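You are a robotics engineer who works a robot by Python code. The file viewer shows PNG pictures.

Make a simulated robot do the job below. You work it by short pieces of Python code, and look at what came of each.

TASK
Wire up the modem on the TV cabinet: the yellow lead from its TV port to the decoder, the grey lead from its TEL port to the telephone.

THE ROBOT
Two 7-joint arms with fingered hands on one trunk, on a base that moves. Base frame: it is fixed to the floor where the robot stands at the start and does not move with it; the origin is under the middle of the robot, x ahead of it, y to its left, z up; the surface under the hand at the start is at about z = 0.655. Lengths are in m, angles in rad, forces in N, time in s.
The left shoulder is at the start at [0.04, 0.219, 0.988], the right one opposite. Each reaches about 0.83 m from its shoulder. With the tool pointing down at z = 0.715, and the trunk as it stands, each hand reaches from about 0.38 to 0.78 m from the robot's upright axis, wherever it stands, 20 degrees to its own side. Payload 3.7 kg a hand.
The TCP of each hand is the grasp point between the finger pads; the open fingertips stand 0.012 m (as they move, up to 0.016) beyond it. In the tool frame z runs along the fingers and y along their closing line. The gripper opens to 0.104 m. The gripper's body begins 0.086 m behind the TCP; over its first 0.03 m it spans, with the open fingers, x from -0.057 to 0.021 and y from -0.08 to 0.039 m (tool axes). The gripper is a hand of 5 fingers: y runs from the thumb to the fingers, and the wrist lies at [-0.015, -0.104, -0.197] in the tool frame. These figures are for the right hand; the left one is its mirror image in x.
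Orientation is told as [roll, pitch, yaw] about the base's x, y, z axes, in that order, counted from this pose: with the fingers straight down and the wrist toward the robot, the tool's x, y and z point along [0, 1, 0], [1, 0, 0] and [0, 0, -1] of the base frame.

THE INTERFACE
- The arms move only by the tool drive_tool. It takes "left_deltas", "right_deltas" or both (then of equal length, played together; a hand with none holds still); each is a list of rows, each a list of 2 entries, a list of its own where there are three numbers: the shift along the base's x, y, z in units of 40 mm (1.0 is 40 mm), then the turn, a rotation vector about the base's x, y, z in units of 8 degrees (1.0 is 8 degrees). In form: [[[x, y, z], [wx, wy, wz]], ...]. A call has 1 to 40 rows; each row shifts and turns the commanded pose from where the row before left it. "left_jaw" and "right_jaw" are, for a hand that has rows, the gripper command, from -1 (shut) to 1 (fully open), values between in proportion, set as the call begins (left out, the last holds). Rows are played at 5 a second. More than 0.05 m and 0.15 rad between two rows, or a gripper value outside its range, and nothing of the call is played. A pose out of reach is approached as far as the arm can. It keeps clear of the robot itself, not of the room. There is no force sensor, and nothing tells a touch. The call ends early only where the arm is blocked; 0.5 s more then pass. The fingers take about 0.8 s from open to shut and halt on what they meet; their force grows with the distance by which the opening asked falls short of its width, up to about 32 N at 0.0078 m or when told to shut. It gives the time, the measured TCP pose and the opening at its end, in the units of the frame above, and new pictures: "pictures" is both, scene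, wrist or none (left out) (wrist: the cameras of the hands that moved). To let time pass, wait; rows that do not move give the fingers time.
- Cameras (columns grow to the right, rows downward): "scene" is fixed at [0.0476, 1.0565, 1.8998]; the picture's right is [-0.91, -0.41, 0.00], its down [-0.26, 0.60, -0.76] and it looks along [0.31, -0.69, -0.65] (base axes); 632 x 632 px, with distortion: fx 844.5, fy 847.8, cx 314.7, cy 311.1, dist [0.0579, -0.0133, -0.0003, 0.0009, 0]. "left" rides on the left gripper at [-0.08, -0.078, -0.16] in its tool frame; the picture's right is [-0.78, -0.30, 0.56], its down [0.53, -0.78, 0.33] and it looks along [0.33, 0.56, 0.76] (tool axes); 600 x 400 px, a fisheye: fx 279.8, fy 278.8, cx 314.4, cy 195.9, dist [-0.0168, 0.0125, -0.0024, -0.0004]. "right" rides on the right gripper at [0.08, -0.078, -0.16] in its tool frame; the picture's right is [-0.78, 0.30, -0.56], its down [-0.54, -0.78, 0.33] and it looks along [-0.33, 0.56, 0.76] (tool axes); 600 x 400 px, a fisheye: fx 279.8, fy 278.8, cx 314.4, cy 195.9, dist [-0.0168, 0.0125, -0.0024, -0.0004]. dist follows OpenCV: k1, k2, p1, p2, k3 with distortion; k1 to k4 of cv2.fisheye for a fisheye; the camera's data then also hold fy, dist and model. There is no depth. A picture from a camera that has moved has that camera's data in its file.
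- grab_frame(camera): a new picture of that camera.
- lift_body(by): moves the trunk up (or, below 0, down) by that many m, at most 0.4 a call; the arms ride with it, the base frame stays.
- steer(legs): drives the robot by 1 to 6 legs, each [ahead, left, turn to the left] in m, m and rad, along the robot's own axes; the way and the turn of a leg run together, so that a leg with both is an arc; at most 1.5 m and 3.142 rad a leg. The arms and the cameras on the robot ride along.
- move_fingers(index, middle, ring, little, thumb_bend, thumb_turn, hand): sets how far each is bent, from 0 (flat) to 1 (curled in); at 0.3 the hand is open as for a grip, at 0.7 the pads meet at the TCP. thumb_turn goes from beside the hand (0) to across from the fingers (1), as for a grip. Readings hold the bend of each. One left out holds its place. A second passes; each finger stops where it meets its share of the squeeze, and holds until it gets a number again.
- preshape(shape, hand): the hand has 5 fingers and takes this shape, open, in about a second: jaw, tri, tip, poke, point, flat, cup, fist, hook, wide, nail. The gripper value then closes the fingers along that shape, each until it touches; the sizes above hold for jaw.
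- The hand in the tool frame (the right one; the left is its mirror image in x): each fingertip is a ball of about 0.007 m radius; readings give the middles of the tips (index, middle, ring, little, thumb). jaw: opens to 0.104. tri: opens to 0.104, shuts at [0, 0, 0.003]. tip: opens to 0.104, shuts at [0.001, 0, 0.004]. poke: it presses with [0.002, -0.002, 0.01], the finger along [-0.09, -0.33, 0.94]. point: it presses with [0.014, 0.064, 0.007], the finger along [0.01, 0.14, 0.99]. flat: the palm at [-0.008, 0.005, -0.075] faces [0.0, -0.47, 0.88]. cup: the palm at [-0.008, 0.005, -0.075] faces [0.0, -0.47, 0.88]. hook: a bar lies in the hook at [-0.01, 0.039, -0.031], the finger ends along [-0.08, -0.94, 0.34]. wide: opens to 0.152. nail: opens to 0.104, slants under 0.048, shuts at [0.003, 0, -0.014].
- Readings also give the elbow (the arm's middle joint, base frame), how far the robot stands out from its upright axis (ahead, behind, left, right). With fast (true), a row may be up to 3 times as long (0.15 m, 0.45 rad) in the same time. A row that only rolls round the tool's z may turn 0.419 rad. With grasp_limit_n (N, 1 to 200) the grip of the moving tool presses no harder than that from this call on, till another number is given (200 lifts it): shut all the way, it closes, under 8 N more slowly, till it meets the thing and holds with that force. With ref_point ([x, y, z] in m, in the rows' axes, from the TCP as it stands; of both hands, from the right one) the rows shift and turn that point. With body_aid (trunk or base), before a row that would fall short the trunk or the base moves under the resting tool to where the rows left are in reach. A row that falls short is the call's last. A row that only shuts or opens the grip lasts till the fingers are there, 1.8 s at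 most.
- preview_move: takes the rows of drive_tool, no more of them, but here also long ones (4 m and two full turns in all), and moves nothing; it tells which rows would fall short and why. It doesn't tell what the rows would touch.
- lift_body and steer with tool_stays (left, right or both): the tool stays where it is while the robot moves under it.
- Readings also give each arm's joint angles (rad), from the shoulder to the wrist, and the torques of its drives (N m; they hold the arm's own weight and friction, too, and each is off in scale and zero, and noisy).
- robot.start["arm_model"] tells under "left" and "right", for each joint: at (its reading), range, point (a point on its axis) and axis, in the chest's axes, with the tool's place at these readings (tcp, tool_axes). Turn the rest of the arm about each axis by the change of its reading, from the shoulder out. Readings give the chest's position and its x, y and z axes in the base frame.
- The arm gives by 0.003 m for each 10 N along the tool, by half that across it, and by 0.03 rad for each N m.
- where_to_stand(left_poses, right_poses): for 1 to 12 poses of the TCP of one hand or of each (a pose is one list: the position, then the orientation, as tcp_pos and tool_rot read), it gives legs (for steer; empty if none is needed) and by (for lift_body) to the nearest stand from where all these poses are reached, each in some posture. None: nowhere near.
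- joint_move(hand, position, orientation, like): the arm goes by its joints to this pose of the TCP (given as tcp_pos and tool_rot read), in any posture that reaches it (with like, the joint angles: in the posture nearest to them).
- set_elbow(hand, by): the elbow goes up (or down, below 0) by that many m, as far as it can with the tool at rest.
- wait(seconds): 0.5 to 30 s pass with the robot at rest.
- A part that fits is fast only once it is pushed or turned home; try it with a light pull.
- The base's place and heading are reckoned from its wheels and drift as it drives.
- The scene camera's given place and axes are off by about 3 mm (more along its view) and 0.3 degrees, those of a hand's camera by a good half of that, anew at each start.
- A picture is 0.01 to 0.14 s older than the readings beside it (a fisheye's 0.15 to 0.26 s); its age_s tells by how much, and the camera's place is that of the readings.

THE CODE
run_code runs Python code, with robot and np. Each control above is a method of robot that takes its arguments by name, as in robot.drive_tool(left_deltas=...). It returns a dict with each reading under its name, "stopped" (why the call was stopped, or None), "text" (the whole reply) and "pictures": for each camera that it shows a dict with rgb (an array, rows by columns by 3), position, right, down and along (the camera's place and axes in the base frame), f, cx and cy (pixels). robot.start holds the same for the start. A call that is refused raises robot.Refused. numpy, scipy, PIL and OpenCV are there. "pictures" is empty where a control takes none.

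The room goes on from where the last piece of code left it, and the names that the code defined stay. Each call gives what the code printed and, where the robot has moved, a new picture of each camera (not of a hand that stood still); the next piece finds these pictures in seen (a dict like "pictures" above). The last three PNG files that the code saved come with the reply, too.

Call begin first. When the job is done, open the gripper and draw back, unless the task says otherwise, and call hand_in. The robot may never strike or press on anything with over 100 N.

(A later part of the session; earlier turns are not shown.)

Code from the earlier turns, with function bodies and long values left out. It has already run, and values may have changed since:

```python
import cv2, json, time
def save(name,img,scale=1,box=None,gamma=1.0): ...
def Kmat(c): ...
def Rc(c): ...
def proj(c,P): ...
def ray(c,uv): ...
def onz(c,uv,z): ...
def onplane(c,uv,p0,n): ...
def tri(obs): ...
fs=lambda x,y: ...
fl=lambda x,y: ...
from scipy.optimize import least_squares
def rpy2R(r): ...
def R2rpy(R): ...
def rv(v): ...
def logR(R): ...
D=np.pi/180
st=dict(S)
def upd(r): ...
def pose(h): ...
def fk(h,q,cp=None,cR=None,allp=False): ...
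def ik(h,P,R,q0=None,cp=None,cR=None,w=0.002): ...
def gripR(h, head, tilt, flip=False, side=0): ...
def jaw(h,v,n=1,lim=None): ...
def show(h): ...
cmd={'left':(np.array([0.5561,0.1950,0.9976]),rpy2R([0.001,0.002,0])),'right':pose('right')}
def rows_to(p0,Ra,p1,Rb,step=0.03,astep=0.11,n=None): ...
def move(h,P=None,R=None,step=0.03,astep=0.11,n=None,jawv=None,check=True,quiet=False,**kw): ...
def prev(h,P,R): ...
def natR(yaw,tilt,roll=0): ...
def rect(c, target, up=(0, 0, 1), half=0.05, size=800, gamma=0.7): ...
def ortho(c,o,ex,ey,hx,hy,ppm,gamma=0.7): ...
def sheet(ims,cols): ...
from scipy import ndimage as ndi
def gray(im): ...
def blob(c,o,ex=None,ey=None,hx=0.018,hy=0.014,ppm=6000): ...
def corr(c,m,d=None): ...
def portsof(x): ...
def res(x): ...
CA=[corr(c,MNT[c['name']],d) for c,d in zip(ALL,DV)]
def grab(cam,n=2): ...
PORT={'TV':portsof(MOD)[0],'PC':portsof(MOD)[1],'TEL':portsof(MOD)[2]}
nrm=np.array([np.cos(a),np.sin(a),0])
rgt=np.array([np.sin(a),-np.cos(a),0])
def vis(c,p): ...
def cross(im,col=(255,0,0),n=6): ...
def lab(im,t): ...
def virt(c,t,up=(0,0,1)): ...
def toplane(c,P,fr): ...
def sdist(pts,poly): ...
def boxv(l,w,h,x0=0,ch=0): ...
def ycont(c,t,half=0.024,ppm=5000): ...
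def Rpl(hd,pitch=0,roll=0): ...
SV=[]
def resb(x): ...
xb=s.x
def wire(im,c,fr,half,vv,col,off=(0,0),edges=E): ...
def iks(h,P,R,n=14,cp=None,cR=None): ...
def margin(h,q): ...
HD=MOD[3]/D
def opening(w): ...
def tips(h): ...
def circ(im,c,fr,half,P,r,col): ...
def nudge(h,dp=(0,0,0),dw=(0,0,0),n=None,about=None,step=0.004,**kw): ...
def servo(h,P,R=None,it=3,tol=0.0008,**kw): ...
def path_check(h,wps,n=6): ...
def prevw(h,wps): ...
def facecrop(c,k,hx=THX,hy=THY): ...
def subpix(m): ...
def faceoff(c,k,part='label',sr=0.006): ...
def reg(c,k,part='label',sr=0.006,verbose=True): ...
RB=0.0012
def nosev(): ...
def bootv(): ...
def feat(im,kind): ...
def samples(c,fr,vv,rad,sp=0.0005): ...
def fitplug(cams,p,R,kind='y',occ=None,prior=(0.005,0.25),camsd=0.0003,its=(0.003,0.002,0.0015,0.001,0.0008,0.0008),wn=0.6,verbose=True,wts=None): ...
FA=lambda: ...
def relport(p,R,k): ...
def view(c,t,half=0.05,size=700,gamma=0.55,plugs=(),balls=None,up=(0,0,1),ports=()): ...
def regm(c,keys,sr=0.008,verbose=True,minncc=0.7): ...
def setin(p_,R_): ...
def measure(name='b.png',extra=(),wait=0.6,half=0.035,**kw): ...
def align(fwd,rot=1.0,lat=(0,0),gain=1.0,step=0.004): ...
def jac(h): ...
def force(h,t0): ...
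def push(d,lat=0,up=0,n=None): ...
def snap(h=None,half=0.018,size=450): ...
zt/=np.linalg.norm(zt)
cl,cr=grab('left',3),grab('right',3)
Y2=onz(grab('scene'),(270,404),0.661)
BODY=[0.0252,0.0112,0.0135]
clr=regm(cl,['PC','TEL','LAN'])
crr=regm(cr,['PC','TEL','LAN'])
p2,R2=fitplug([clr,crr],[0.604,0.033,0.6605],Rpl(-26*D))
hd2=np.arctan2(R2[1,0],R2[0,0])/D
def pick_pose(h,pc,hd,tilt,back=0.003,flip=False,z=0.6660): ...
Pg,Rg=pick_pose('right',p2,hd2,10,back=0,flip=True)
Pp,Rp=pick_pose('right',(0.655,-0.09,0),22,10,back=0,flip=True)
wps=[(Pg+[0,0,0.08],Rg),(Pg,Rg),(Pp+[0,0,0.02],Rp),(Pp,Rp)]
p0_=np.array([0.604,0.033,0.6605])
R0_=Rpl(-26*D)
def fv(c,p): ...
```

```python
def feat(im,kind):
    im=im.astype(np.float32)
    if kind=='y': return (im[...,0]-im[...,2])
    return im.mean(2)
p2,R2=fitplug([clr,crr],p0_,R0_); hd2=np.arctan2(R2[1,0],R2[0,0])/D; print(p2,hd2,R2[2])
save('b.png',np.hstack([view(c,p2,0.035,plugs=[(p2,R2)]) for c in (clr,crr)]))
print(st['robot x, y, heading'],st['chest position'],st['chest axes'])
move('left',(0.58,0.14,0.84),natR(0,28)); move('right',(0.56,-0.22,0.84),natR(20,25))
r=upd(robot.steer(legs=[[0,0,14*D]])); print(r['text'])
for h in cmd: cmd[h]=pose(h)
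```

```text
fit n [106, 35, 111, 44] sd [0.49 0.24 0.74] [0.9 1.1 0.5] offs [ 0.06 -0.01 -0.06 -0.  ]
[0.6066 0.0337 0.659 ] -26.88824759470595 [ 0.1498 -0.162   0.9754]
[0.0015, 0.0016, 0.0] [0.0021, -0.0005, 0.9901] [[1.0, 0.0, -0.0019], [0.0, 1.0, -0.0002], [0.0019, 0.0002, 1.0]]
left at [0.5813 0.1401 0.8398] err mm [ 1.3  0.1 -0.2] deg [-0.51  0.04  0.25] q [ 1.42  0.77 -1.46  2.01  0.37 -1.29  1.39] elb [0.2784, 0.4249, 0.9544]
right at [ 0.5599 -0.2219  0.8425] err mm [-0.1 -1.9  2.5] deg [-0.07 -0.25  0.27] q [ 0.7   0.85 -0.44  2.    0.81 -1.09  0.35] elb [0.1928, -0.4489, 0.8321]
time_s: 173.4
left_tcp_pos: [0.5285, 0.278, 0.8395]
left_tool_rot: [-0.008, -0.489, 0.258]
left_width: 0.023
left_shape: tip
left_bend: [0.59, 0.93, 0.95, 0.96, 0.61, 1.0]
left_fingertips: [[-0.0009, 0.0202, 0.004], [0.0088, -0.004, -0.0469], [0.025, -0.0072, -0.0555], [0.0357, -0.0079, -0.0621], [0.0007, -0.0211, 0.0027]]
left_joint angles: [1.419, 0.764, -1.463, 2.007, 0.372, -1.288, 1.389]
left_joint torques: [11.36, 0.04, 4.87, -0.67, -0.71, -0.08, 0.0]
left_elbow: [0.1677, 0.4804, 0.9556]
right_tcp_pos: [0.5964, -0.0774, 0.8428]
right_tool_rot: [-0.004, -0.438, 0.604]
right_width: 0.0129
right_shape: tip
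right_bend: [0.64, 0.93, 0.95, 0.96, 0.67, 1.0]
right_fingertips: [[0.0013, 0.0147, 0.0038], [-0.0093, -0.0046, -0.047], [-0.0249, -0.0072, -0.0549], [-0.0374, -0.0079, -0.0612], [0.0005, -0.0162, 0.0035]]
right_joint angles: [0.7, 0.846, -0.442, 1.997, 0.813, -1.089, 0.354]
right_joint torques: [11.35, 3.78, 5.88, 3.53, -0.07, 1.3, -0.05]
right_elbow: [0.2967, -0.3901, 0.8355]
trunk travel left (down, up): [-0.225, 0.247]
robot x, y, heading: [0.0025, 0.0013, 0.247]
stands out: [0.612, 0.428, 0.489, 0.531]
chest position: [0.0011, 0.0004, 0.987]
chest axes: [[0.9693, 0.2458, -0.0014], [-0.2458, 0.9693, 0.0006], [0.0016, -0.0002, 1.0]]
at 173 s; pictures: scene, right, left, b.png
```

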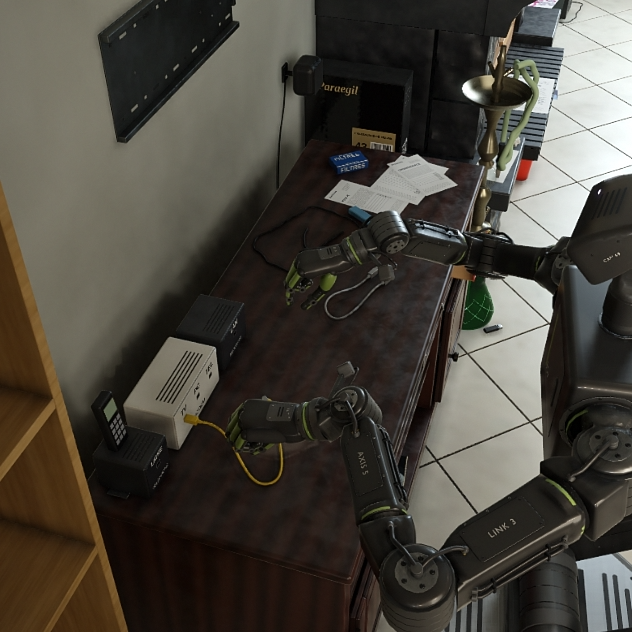

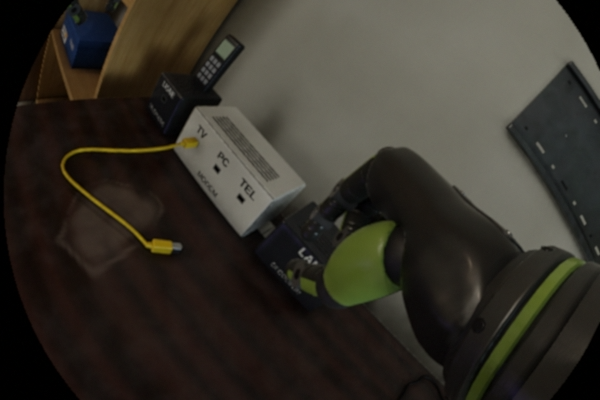

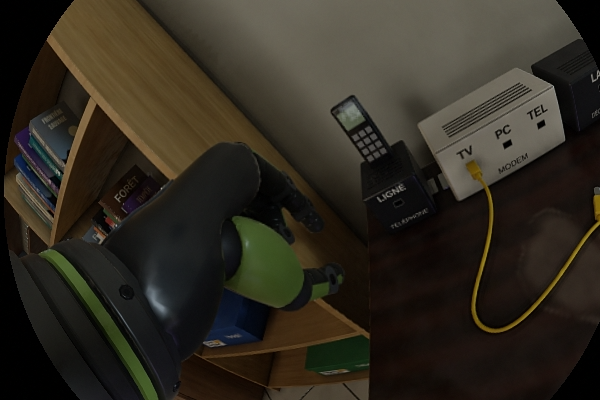

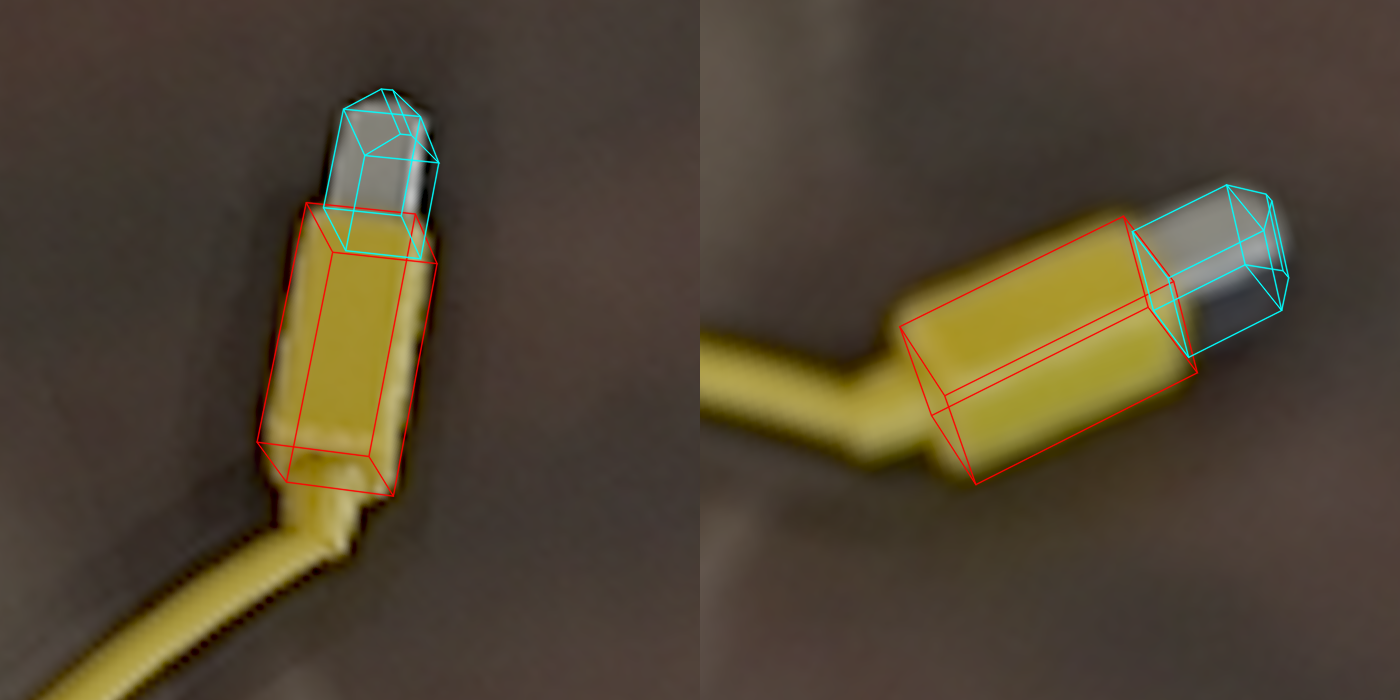

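```python
def reloc(cams,keys,sr=0.015):
    global nrm,rgt,HD
    for it in range(2):
        ob=[]
        for c in cams:
            for kk in keys:
                k,part=kk.split(':') if ':' in kk else (kk,'all')
                if not vis(c,PORT[k]): continue
                d,v=faceoff(c,k,part,sr if it==0 else 0.005)
                if v>0.8: ob.append((c,k,proj(c,PORT[k]+d)[0]))
        o=PORT['PC'].copy(); T=lambda x,P:o+rv([0,0,x[2]])@(P-o)+[x[0],x[1],0]
        s=least_squares(lambda x:np.r_[np.ravel([proj(c,T(x,PORT[k]))[0]-uv for c,k,uv in ob]),x[2]/0.01],np.zeros(3),x_scale=1e-3,loss='soft_l1'); x=s.x
        for k in PORT: PORT[k]=T(x,PORT[k])
        nrm=rv([0,0,x[2]])@nrm; rgt=rv([0,0,x[2]])@rgt; HD+=x[2]/D
        print('reloc',len(ob),np.round(x[:2]*1e3,2),round(x[2]/D,2),'rms px',np.sqrt(np.mean(s.fun**2)).round(2),[(c['name'][0],k) for c,k,_ in ob])
def fitflat(cams,p,hd,kind='y',roll=0):
    p=np.array(p,float); p[2]=0.6607 if roll==0 else 0.6597
    # coarse-to-fine search of x,y,heading with the plug held flat
    pp,R=fitplug(cams,p,Rpl(hd*D,0,roll*D),kind=kind,prior=(np.array([0.01,0.01,0.0002]),np.array([0.003,0.003,0.3])),camsd=0.001,wn=0.3)
    return pp,np.arctan2(R[1,0],R[0,0])/D,R
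upd(robot.wait(seconds=0.5)); cs=[grab('left',2),grab('right',2)]
move('left',(0.58,0.17,0.80),natR(5,30)); move('right',(0.62,-0.06,0.80),natR(40,25))
upd(robot.wait(seconds=0.6)); cs+=[grab('left',3),grab('right',3)]
reloc(cs,['TV:label','PC','TEL','LAN','LIG']); print(PORT,HD)
p2,hd2,R2=fitflat(cs[2:],p2,hd2); print(p2,hd2)
save('b.png',np.hstack([view(c,p2,0.035,plugs=[(p2,R2)]) for c in cs[2:]]))
Pg,Rg=pick_pose('right',p2,hd2,15,back=0,flip=True)
Pp,Rp=pick_pose('right',(0.655,-0.09,0),22,15,back=0,flip=True)
wps=[(Pg+[0,0,0.08],Rg),(Pg,Rg),(Pp+[0,0,0.02],Rp),(Pp,Rp)]
path_check('right',wps,2); prevw('right',wps)
```

```text
left at [0.5805 0.1697 0.8   ] err mm [ 0.5 -0.3  0. ] deg [-0.04 -0.14  0.07] q [ 1.35  0.47 -1.52  1.78  0.23 -1.18  1.41] elb [0.2299, 0.4159, 0.9266]
right at [ 0.6214 -0.0588  0.8006] err mm [1.4 1.2 0.6] deg [-0.09 -0.05 -0.11] q [ 0.69  0.79 -0.5   1.83  0.88 -0.94  0.17] elb [0.3007, -0.374, 0.8237]
reloc 15 [-0.65  2.71] 0.05 rms px 0.4 [('l', 'TV'), ('l', 'PC'), ('l', 'TEL'), ('l', 'LIG'), ('r', 'TV'), ('r', 'PC'), ('r', 'TEL'), ('l', 'TV'), ('l', 'PC'), ('l', 'TEL'), ('l', 'LAN'), ('r', 'TV'), ('r', 'PC'), ('r', 'TEL'), ('r', 'LIG')]
reloc 15 [-0.02 -0.01] 0.01 rms px 0.4 [('l', 'TV'), ('l', 'PC'), ('l', 'TEL'), ('l', 'LIG'), ('r', 'TV'), ('r', 'PC'), ('r', 'TEL'), ('l', 'TV'), ('l', 'PC'), ('l', 'TEL'), ('l', 'LAN'), ('r', 'TV'), ('r', 'PC'), ('r', 'TEL'), ('r', 'LIG')]
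{'TV': array([0.7207, 0.1688, 0.7052]), 'PC': array([0.7272, 0.1089, 0.7052]), 'TEL': array([0.7337, 0.0489, 0.7052]), 'LAN': array([ 0.7477, -0.0805,  0.7052]), 'LIG': array([0.7072, 0.2837, 0.7055])} 6.2057848442580275
  fit n [100, 29, 114, 13] sd [0.84 0.74 0.2 ] [0.2 0.2 0.6] offs [ 0.25 -0.62 -0.66  0.34]
[0.6049 0.0361 0.6607] -28.828515713277394
0.0 [ 1.1   0.8  -1.06  1.72  0.96 -0.93  0.2 ] [ 0.35 -0.36  0.89] [ 0.51 -0.12  0.94]
0.0 [ 1.25  0.59 -1.25  1.56  1.01 -1.07  0.05] [ 0.39 -0.3   0.91] [ 0.52 -0.04  0.94]
0.0 [ 1.14  0.57 -1.21  1.53  0.93 -1.03  0.03] [ 0.38 -0.29  0.88] [ 0.52 -0.04  0.9 ]
0.0 [ 1.03  0.54 -1.16  1.48  0.85 -0.99 -0.01] [ 0.37 -0.29  0.85] [ 0.52 -0.04  0.86]
0.0 [ 1.02  0.63 -0.99  1.28  1.41 -1.02 -0.93] [ 0.36 -0.31  0.86] [ 0.59 -0.13  0.87]
0.0 [ 1.16  0.57 -0.97  0.8   1.73 -1.38 -1.73] [ 0.38 -0.29  0.89] [ 0.66 -0.2   0.88]
0.0 [ 1.14  0.56 -0.95  0.78  1.72 -1.37 -1.75] [ 0.38 -0.29  0.88] [ 0.66 -0.2   0.87]
0.0 [ 1.12  0.54 -0.94  0.76  1.7  -1.36 -1.77] [ 0.38 -0.28  0.88] [ 0.66 -0.2   0.86]
15 every row is in reach
right fingertips at the last pose, as now bent (base frame): [[0.65, -0.075, 0.663], [0.654, -0.094, 0.714], [0.667, -0.092, 0.726], [0.677, -0.089, 0.736], [0.662, -0.104, 0.663]]
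at 178 s; pictures: scene, right, left, b.png
```

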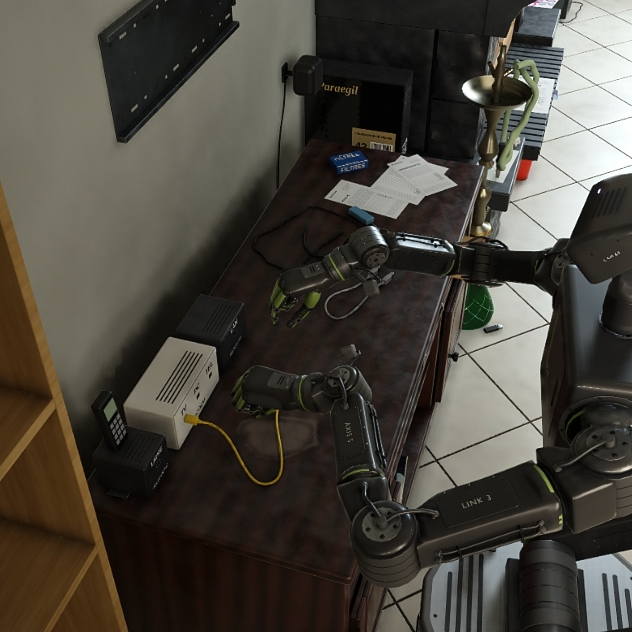

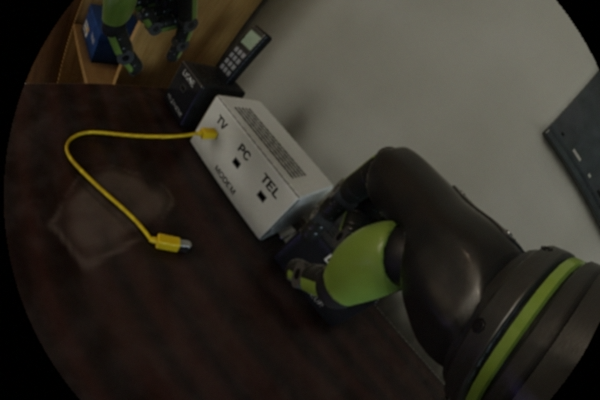

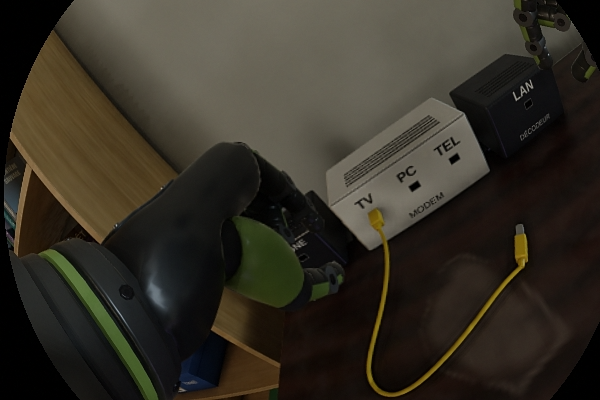

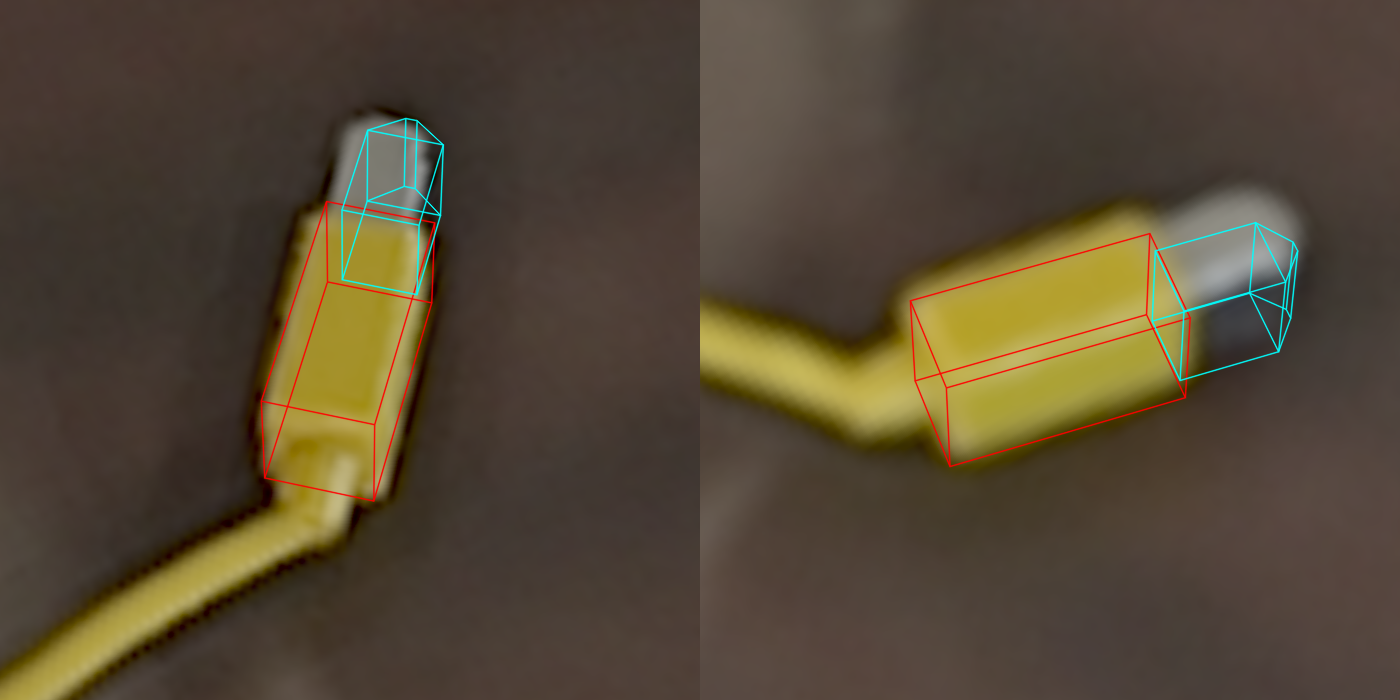

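```python
def fitplug(cams,p,R,kind='y',occ=None,prior=(0.005,0.25),camsd=0.0003,its=(0.003,0.002,0.0015,0.001,0.0008,0.0008),wn=0.6,verbose=True,wts=None,dimsd=1e-5,infsd=0.0003):
    half,ppm=0.04,8000; p=np.array(p,float); p0,Rs=p.copy(),R.copy(); nc=len(cams); y=np.zeros(3*nc+3)
    frs=[virt(c,p,(0.1,0.2,1)) for c in cams]; ims=[ortho(c,f[0],f[1],f[2],half,half,ppm,1.0).astype(np.float32) for c,f in zip(cams,frs)]
    ims=[im*(150/max(np.percentile(im.max(2),97),30)) for im in ims]
    FB=[cv2.GaussianBlur(feat(im,kind),(0,0),2) for im in ims]; FN=[cv2.GaussianBlur(feat(im,'g'),(0,0),2) for im in ims]
    nv=nosev(); bvf=lambda dd:boxv(*(np.array(BODY)+dd-2*RB))
    for sr in its:
        ob=[]; offs=y[:2*nc].reshape(-1,2); inf=y[2*nc:3*nc]; dd=y[3*nc:]
        for ci,(c,fr) in enumerate(zip(cams,frs)):
            qn=toplane(c,p+nv@R.T,fr); qb=toplane(c,p+boxv(*BODY)@R.T,fr); qo=toplane(c,p+bootv()@R.T,fr); front=(c['position']-p)@R[:,0]>BODY[0]/2
            for part,vv,rad,F in [(0,bvf(dd),RB,FB[ci]),(1,nv,0,FN[ci])]:
                if part==1 and wn==0: continue
                sm,q=samples(c,fr,p+vv@R.T,rad); i_,j_=sm[:,0].astype(int),sm[:,1].astype(int); n_=sm[:,3:]
                pt=q[i_]*(1-sm[:,2:3])+q[j_]*sm[:,2:3]+n_*(rad+inf[ci])
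                keep=sdist(pt,qo)>0.0005
                if part==0:
                    if front or kind!='y': keep&=sdist(pt,qn)>0.0003
                else: keep&=sdist(pt,qb)>0.0008
                if occ is not None:
                    for b,rr in occ:
                        if (b-p)@fr[3]<0.002: keep&=np.linalg.norm(pt-toplane(c,b,fr)[0],axis=1)>rr
                ts=np.arange(-sr,sr+1e-9,0.000125); X=(pt[:,None,:]-offs[ci]+ts[None,:,None]*n_[:,None,:]+half)*ppm-.5
                pr=ndi.map_coordinates(F,[X[...,1],X[...,0]],order=1,mode='nearest'); gr=-np.gradient(pr,axis=1)*8
                if part==1 or kind=='a': gr=np.abs(gr)
                gw=gr*np.exp(-0.5*(ts/(1.2*sr))**2); k=gw.argmax(1); gm=gr[np.arange(len(k)),k]; keep&=(k>0)&(k<len(ts)-1)&(gm>8)
                w=np.clip(gm/35,0,1)*(1 if part==0 else wn)*(1 if wts is None else wts[ci])
                tgt=pt-offs[ci]+ts[k][:,None]*n_
                ob.append((ci,part,rad,i_[keep],j_[keep],sm[keep,2:3],n_[keep],tgt[keep],w[keep]))
        def f(x):
            pp=p+x[:3]; RR=rv(x[3:6])@R; o=x[6:6+2*nc].reshape(-1,2); inf=x[6+2*nc:6+3*nc]; dd=x[6+3*nc:]; r=[]; VV=[pp+bvf(dd)@RR.T,pp+nv@RR.T]
            for ci,part,rad,i_,j_,s_,n_,tgt,w in ob:
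                q=toplane(cams[ci],VV[part],frs[ci]); d=((q[i_]*(1-s_)+q[j_]*s_-o[ci]-tgt)*n_).sum(1)+rad+inf[ci]
                k_=max(sr/3,0.0003); r.append(w*np.sign(d)*np.sqrt(np.log1p((d/k_)**2))*k_/0.0005)
            return np.r_[np.concatenate(r),(pp-p0)/prior[0],logR(RR@Rs.T)/prior[1],o.ravel()/camsd,inf/infsd,dd/dimsd]
        s=least_squares(f,np.r_[np.zeros(6),y],x_scale=np.r_[[1e-3]*3,[.03]*3,[1e-3]*y.size],max_nfev=25)
        p=p+s.x[:3]; R=rv(s.x[3:6])@R; y=s.x[6:]
    sd=np.sqrt(np.diag(np.linalg.inv(s.jac.T@s.jac)))
    if verbose: print('  fit n',[len(o[3]) for o in ob],'sd',np.round(sd[:3]*1e3,2),np.round(sd[3:6]/D,1),'offs',np.round(y[:2*nc]*1e3,1),'infl',np.round(y[2*nc:3*nc]*1e3,2),*(['dims',np.array(BODY)+y[3*nc:]] if dimsd>1e-4 else []))
    return p,R
for j in range(2):
    cams=[CA[i] for i in [0,5,6,7,8,9]]+[SV[0],SV[2],SV[3]]
    p,R=fitplug(cams,xb[3+6*j:6+6*j],Rpl(xb[6+6*j]),camsd=0.001,dimsd=0.002,infsd=0.0001,wn=0); print(p,R[2],np.arctan2(R[1,0],R[0,0])/D)
p,R=fitplug(cs[1:],p2,Rpl(-25*D),camsd=0.001,dimsd=0.002); print(p,R[2],np.arctan2(R[1,0],R[0,0])/D)
save('b.png',np.hstack([view(c,p,0.03,600,plugs=[(p,R)]) for c in cs[1:]]))
```

```text
fit n [114, 106, 106, 112, 109, 112, 120, 99, 98] sd [0.57 0.39 0.73] [0.4 0.5 0.2] offs [-0.4 -0.  -0.2 -0.2  0.1 -0.1 -0.  -0.1 -0.4 -0.1 -0.1 -0.1 -0.2  1.2  0.6 -0.2  0.2 -0.4] infl [-0.07  0.02  0.12  0.11 -0.09 -0.02 -0.    0.08 -0.06] dims [0.0257 0.0125 0.0131]
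[0.6211 0.0704 0.6602] [0.0077 0.0131 0.9999] -25.997576378982124
  fit n [111, 111, 109, 112, 110, 111, 120, 102, 103] sd [0.52 0.45 0.73] [0.5 0.5 0.2] offs [-0.3  0.1 -0.3 -0.2 -0.  -0.3 -0.4  0.2 -0.2 -0.1 -0.1 -0.2 -0.2  1.3  0.4 -0.3  0.3 -0.5] infl [-0.05  0.    0.18 -0.05 -0.01  0.08  0.01 -0.04 -0.05] dims [0.0259 0.0122 0.0134]
[0.6035 0.034  0.66  ] [ 0.0064 -0.0091  0.9999] -25.539544425881754
  fit n [117, 38, 111, 35, 118, 36] sd [1.06 0.69 1.58] [1.4 0.9 0.5] offs [-0.5 -0.2  0.4 -0.6 -0.1  0.6] infl [ 0.14 -0.11  0.31] dims [0.0255 0.0122 0.0134]
[0.6048 0.0365 0.6615] [ 0.035  -0.035   0.9988] -25.650812266481477
at 178 s; pictures: b.png
```

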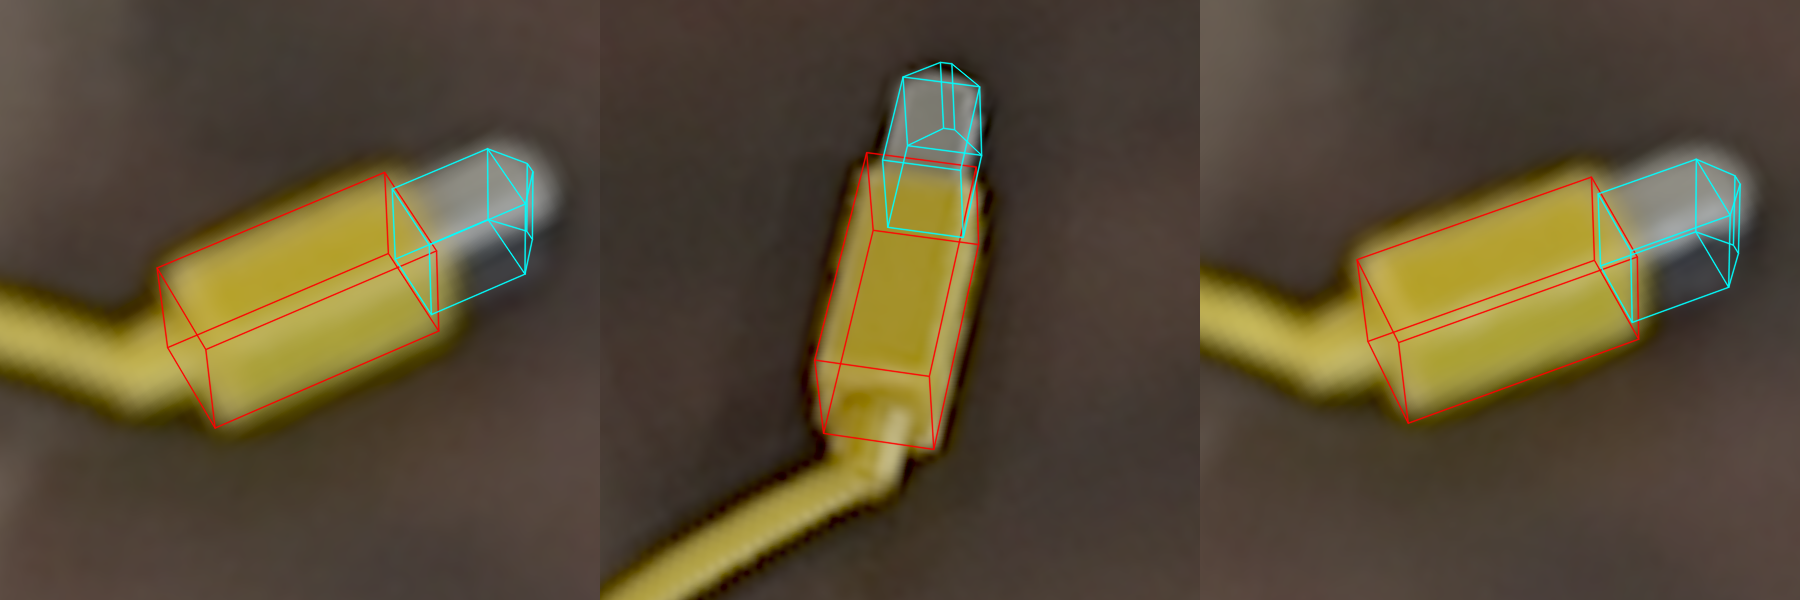

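```python
BODY=[0.0258,0.0122,0.0133]
p2=np.array([0.6048,0.0365,0.6605]); hd2=-25.6
move('left',(0.60,0.27,0.80),natR(-15,30))
Pg,Rg=pick_pose('right',p2,hd2,15,back=0,flip=True)
move('right',Pg+[0,0,0.08],Rg,jawv=opening(0.030)); move('right',Pg+[0,0,0.012],Rg,step=0.015); servo('right',Pg+[0,0,0.010],Rg,it=1)
upd(robot.wait(seconds=0.6)); cl,cr=grab('left',3),grab('right',3); show('right')
pl=[(p2,Rpl(hd2*D))]
save('a.png',np.hstack([view(c,p2,0.04,plugs=pl,balls=tips('right')[[0,4]]) for c in (cl,cr)]))
```

```text
left at [0.6028 0.27   0.801 ] err mm [2.8 0.  1. ] deg [-0.26 -0.01 -0.33] q [ 1.51  0.76 -1.69  1.59  0.66 -0.39  0.96] elb [0.1685, 0.478, 0.9675]
right at [0.6042 0.0367 0.7452] err mm [ 0.2 -0.2 -0.8] deg [-0.13 -0.14 -0.29] q [ 1.02  0.49 -0.87  1.56  0.88 -1.27 -0.18] elb [0.3694, -0.2684, 0.8438]
right at [0.6054 0.037  0.6781] err mm [1.4 0.1 0.1] deg [-0.13 -0.14 -0.29] q [ 0.91  0.48 -0.9   1.5   0.81 -1.13 -0.2 ] elb [0.3567, -0.2735, 0.8169]
servo right [0.6042 0.0376 0.6753] err [ 0.2  0.7 -0.7] cmd-off [-1.4 -0.1 -0.1]
right tip w 0.0302 bend [0.58, 0.93, 0.95, 0.96, 0.58, 1.0] 
   tips [[-0.0006, 0.021, 0.0045], [-0.0093, -0.0046, -0.047], [-0.0249, -0.0072, -0.0549], [-0.0374, -0.0079, -0.0612], [0.0, -0.023, 0.0025]]
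at 184 s; pictures: scene, right, left, a.png
```

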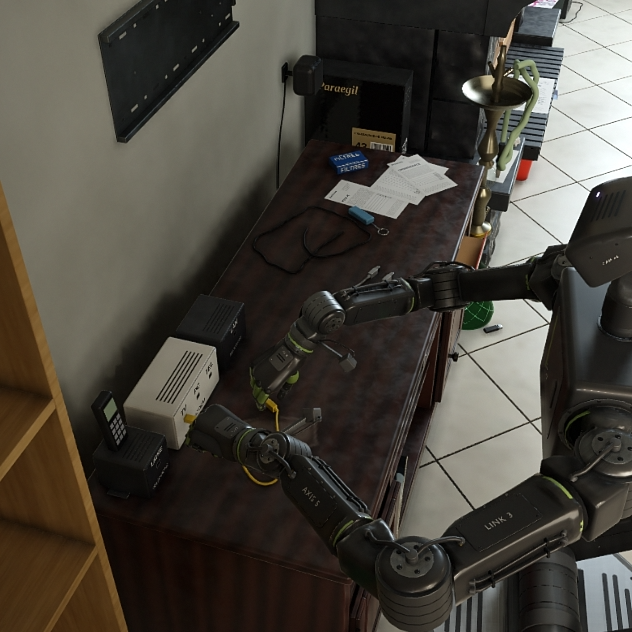

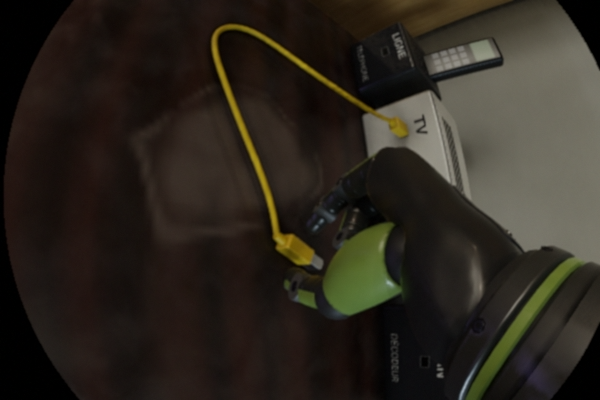

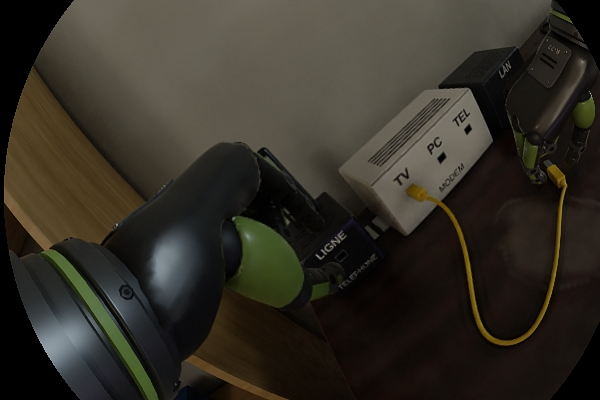

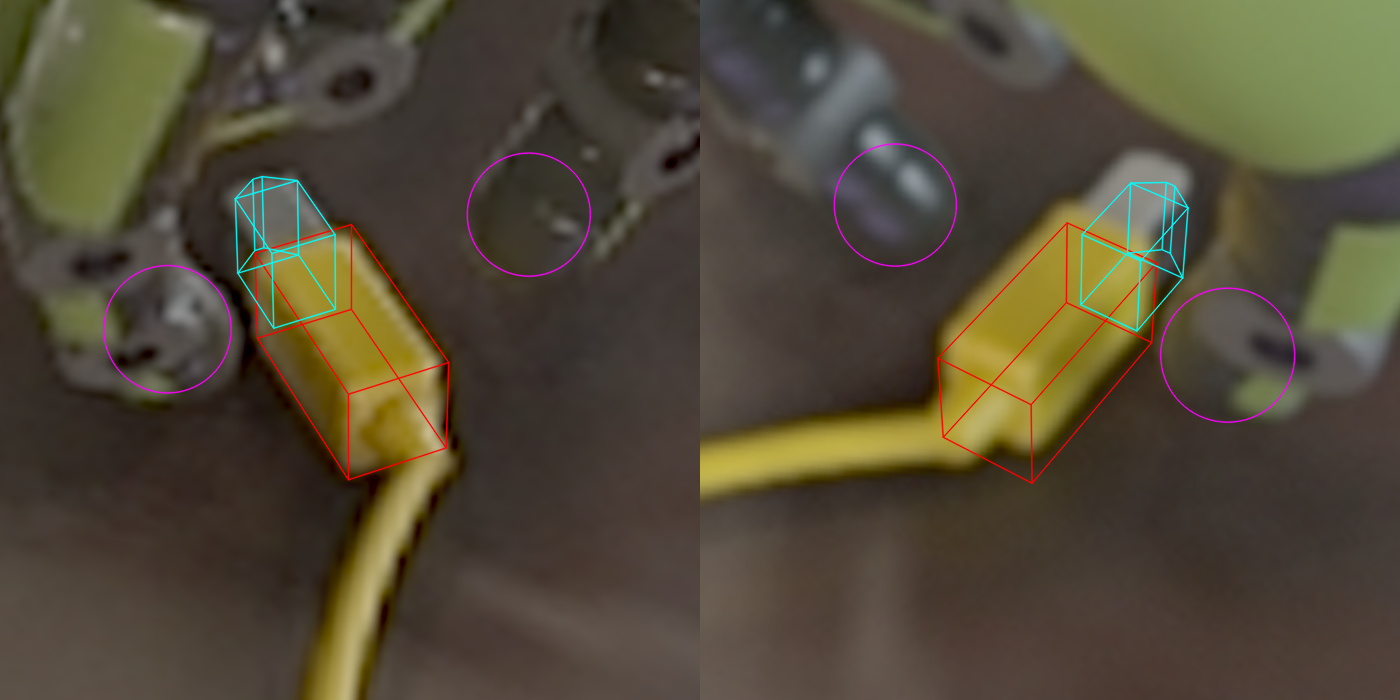

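```python
def touch_down(h,zmin=0.6615,st_=0.002):
    t0=np.array(st[h+'_joint torques']); z0=pose(h)[0][2]-cmd[h][0][2]
    while cmd[h][0][2]>zmin:
        nudge(h,(0,0,-st_)); z=pose(h)[0][2]; F=force(h,t0); print('  cmd %.4f z %.4f'%(cmd[h][0][2],z),'F',F)
        if z-cmd[h][0][2]>0.0028 and F[2]<-2: break
nudge('right',(0,0,-0.005)); touch_down('right')
nudge('right',(0,0,0.002))
jaw('right',-1,7,lim=20); upd(robot.wait(seconds=0.5)); show('right'); zpick=pose('right')[0][2]
nudge('right',(0,0,0.02),step=0.005); upd(robot.wait(seconds=0.6)); cl,cr=grab('left',3),grab('right',3); show('right')
pc=p2+[0,0,pose('right')[0][2]-zpick]; pl=[(pc,Rpl(hd2*D))]
save('a.png',np.hstack([view(c,pc,0.04,plugs=pl,balls=tips('right')[[0,4]]) for c in (cl,cr)]))
```

```text
cmd 0.6689 z 0.6680 F [ 0.2 -0.7 -0. ]
  cmd 0.6669 z 0.6673 F [ 0.2 -0.  -2.1]
  cmd 0.6649 z 0.6670 F [ 2.4  1.1 -6.7]
  cmd 0.6629 z 0.6681 F [ 2.7  0.8 -7.8]
right tip w 0.0032 bend [0.66, 1.0, 1.0, 1.0, 0.68, 1.0] 
   tips [[0.0008, 0.0102, 0.0043], [-0.0094, -0.0026, -0.0568], [-0.0241, -0.006, -0.064], [-0.0369, -0.0069, -0.069], [-0.0004, -0.0112, 0.0028]]
right tip w 0.0032 bend [0.65, 1.0, 1.0, 1.0, 0.68, 1.0] 
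   tips [[0.0008, 0.0102, 0.0043], [-0.0086, -0.0022, -0.0592], [-0.026, -0.0055, -0.0663], [-0.0365, -0.0055, -0.0703], [-0.0004, -0.0112, 0.0028]]
at 192 s; pictures: scene, right, a.png
```

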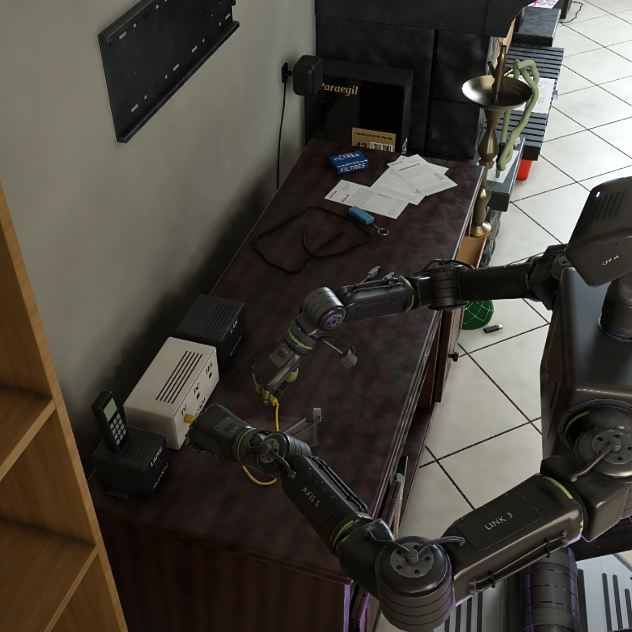

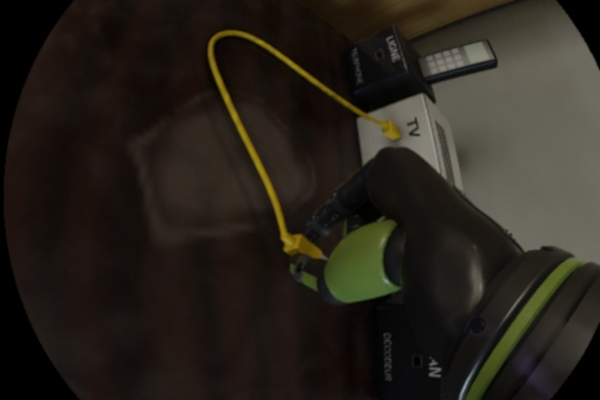

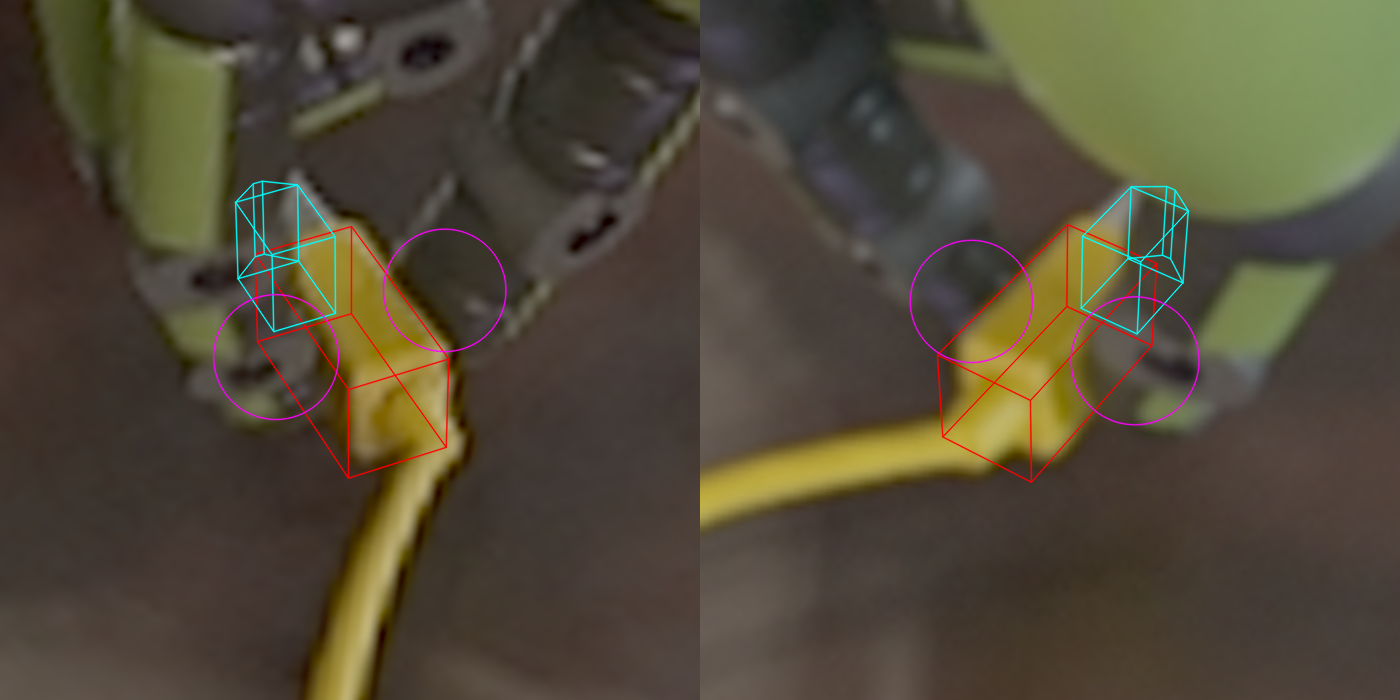

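```python
Pp,Rp=pick_pose('right',(0.652,-0.085,0),22,15,back=0,flip=True)
move('right',Pp+[0,0,0.02],Rp,step=0.012,astep=0.07); move('right',Pp+[0,0,0.005],Rp,step=0.005)
touch_down('right',zmin=0.6645,st_=0.002)
jaw('right',opening(0.030),6); upd(robot.wait(seconds=0.5))
nudge('right',(0,0,0.03),step=0.006); move('right',Pp+[-0.02,-0.02,0.11],gripR('right',-20,15,True))
move('left',(0.60,0.12,0.80),natR(-10,30))
upd(robot.wait(seconds=0.6)); cl,cr=grab('left',3),grab('right',3)
p2,hd2,R2=fitflat([cl,cr],(0.652,-0.085,0.66),22); print(p2,hd2)
save('a.png',np.hstack([view(c,p2,0.04,plugs=[(p2,R2)]) for c in (cl,cr)]))
```

```text
right at [ 0.6525 -0.087   0.6845] err mm [ 1.3 -1.7 -1.5] deg [-0.07  0.02 -0.22] q [ 1.09  0.54 -0.78  0.86  1.58 -1.44 -1.69] elb [0.3758, -0.2871, 0.8663]
right at [ 0.6513 -0.0859  0.6717] err mm [ 0.1 -0.6  0.7] deg [-0.07  0.02 -0.22] q [ 1.07  0.53 -0.78  0.83  1.57 -1.42 -1.71] elb [0.3734, -0.2841, 0.8633]
  cmd 0.6690 z 0.6707 F [-0.4 -0.6 -1.1]
  cmd 0.6670 z 0.6687 F [ 0.4 -0.  -2.4]
  cmd 0.6650 z 0.6679 F [ 2.3  0.9 -5.7]
right at [ 0.6307 -0.1059  0.7775] err mm [-0.5 -0.6  1.5] deg [-0.08 -0.04 -0.16] q [ 1.03  0.82 -0.78  1.54  1.26 -1.23 -0.55] elb [0.3421, -0.3695, 0.8818]
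left at [0.6005 0.122  0.8004] err mm [0.5 2.  0.4] deg [-0.17  0.18 -0.14] q [ 1.39  0.43 -1.53  1.68  0.34 -0.88  1.25] elb [0.2408, 0.4054, 0.9293]
  fit n [1, 41, 10, 14] sd [1.17 1.36 0.2 ] [0.2 0.2 4.5] offs [ 0.1 -0.1 -0.1 -0. ] infl [0.01 0.  ]
[ 0.6513 -0.0822  0.6607] 23.831977442195342
at 208 s; pictures: scene, right, left, a.png
```

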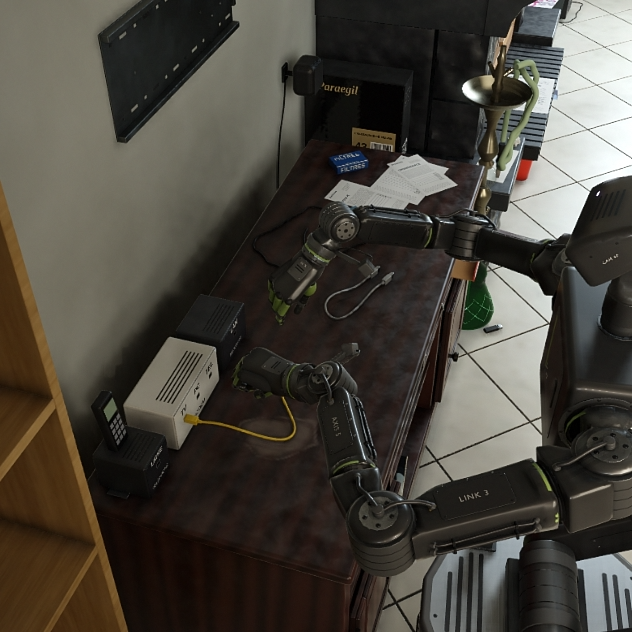

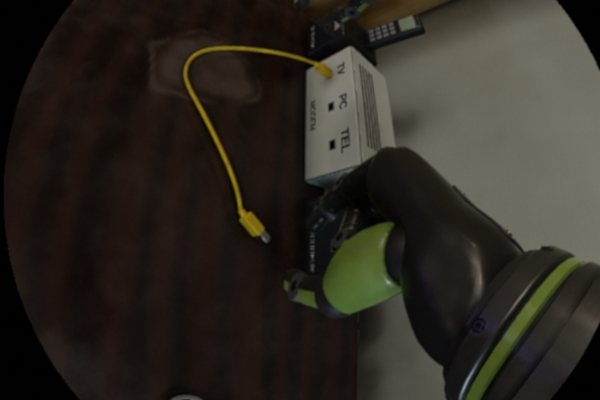

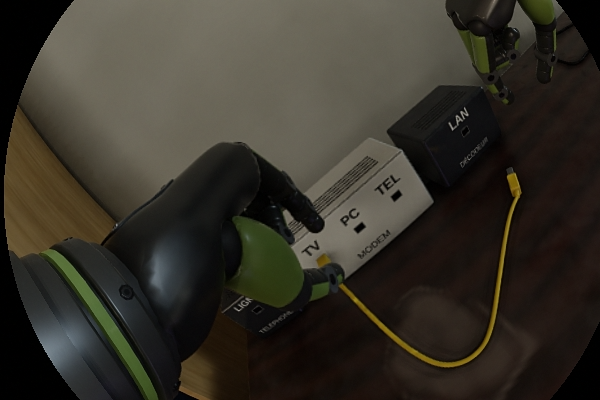

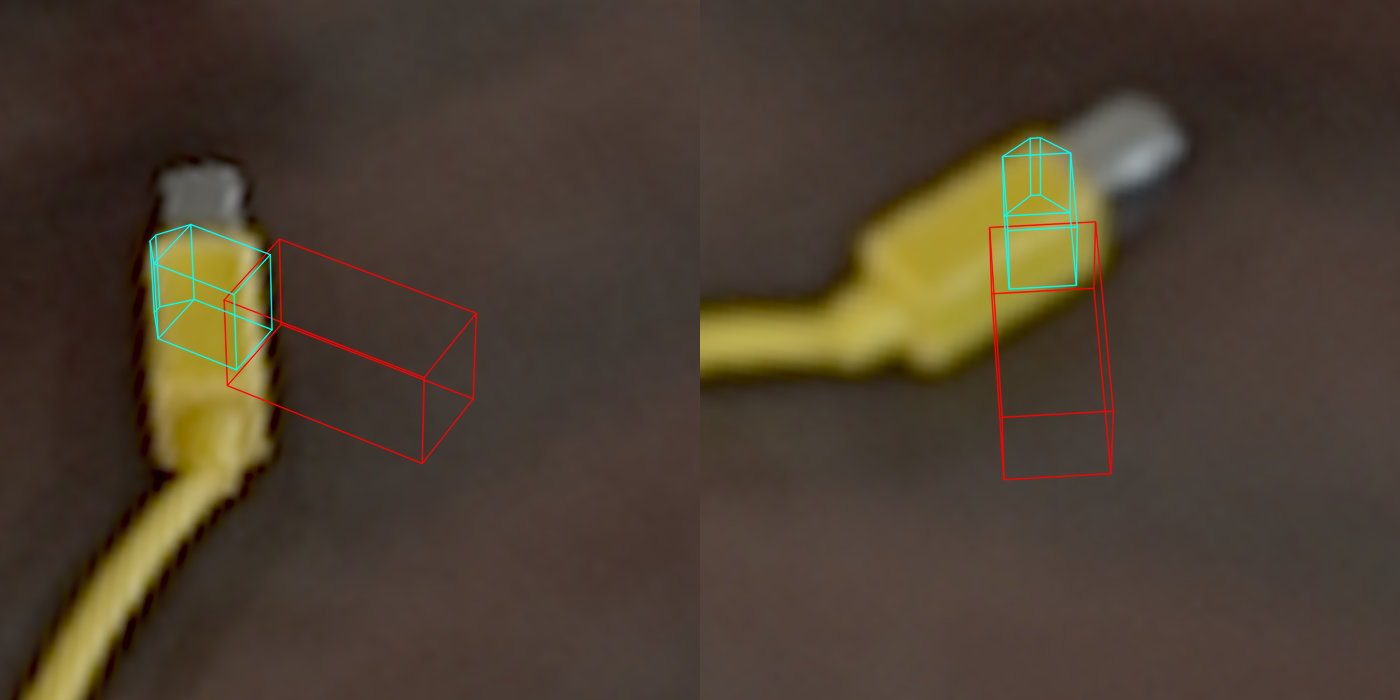

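```python
p2,hd2,R2=fitflat([cl,cr],(0.662,-0.069,0.66),-30); p2,hd2,R2=fitflat([cl,cr],p2,hd2); print(p2,hd2)
save('a.png',np.hstack([view(c,p2,0.04,plugs=[(p2,R2)]) for c in (cl,cr)]))
for (bx,by,turn,bz) in [(0,0,14,0.88),(-0.01,0.10,14,0.9),(-0.01,0.10,25,0.9),(-0.02,0.18,14,0.92),(0.01,0.10,14,0.9865)]:
    cR=rv([0,0,turn*D]); cp=np.array([bx,by,bz]); q=np.array([1.1,0.3,-1.1,1.0,0.2,-1.6,2.3]); print(bx,by,turn,bz)
    for P,R in [pick_pose('right',p2,hd2,30),(PORT['LAN']-nrm*0.012,gripR('right',HD,30,side=90))]:
        q,e=ik('right',P,R,q,cp,cR); print('   ',round(e,4),np.round(q,2),np.round(fk('right',q,cp,cR,True)[2][3],2))
```

```text
fit n [103, 28, 118, 34] sd [0.88 0.75 0.2 ] [0.2 0.2 0.4] offs [ 0.5 -0.2 -0.4 -0.3] infl [0.19 0.5 ]
  fit n [103, 28, 117, 34] sd [0.88 0.75 0.2 ] [0.2 0.2 0.4] offs [ 0.5 -0.2 -0.4 -0.3] infl [0.2  0.49]
[ 0.6609 -0.0696  0.6607] -33.18542748207768
0 0 14 0.88
    0.0 [ 1.28 -0.31  0.29  0.43 -1.16 -1.95  2.53] [ 0.36 -0.04  0.81]
    0.0 [ 1.58 -0.1   1.9   0.96 -0.87 -1.55  1.26] [ 0.4  -0.11  0.88]
-0.01 0.1 14 0.9
    0.0 [ 1.08 -0.24  0.37  0.82 -1.29 -1.85  2.24] [0.34 0.03 0.77]
    0.0 [ 1.42  0.19  1.64  0.66 -0.61 -1.64  1.34] [ 0.39 -0.11  0.85]
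-0.01 0.1 25 0.9
    0.0 [ 0.99 -0.21  0.62  1.15 -1.49 -1.77  2.05] [0.34 0.08 0.74]
    0.0 [ 1.58  0.34  1.98  0.95 -0.99 -1.67  1.08] [ 0.43 -0.07  0.9 ]
-0.02 0.18 14 0.92
    0.0 [ 1.03 -0.15  0.49  0.89 -1.32 -1.71  2.13] [0.33 0.08 0.78]
    0.0137 [ 1.29  0.57  0.82  0.13  0.28 -1.48  1.47] [ 0.36 -0.14  0.86]
0.01 0.1 14 0.9865
    0.0 [ 0.9  -0.21  0.26  0.83 -1.15 -1.8   2.37] [0.33 0.02 0.81]
    0.0 [ 0.89  0.63 -0.36  0.65  1.57 -1.26  1.75] [ 0.35 -0.23  0.84]
at 208 s; pictures: a.png
```

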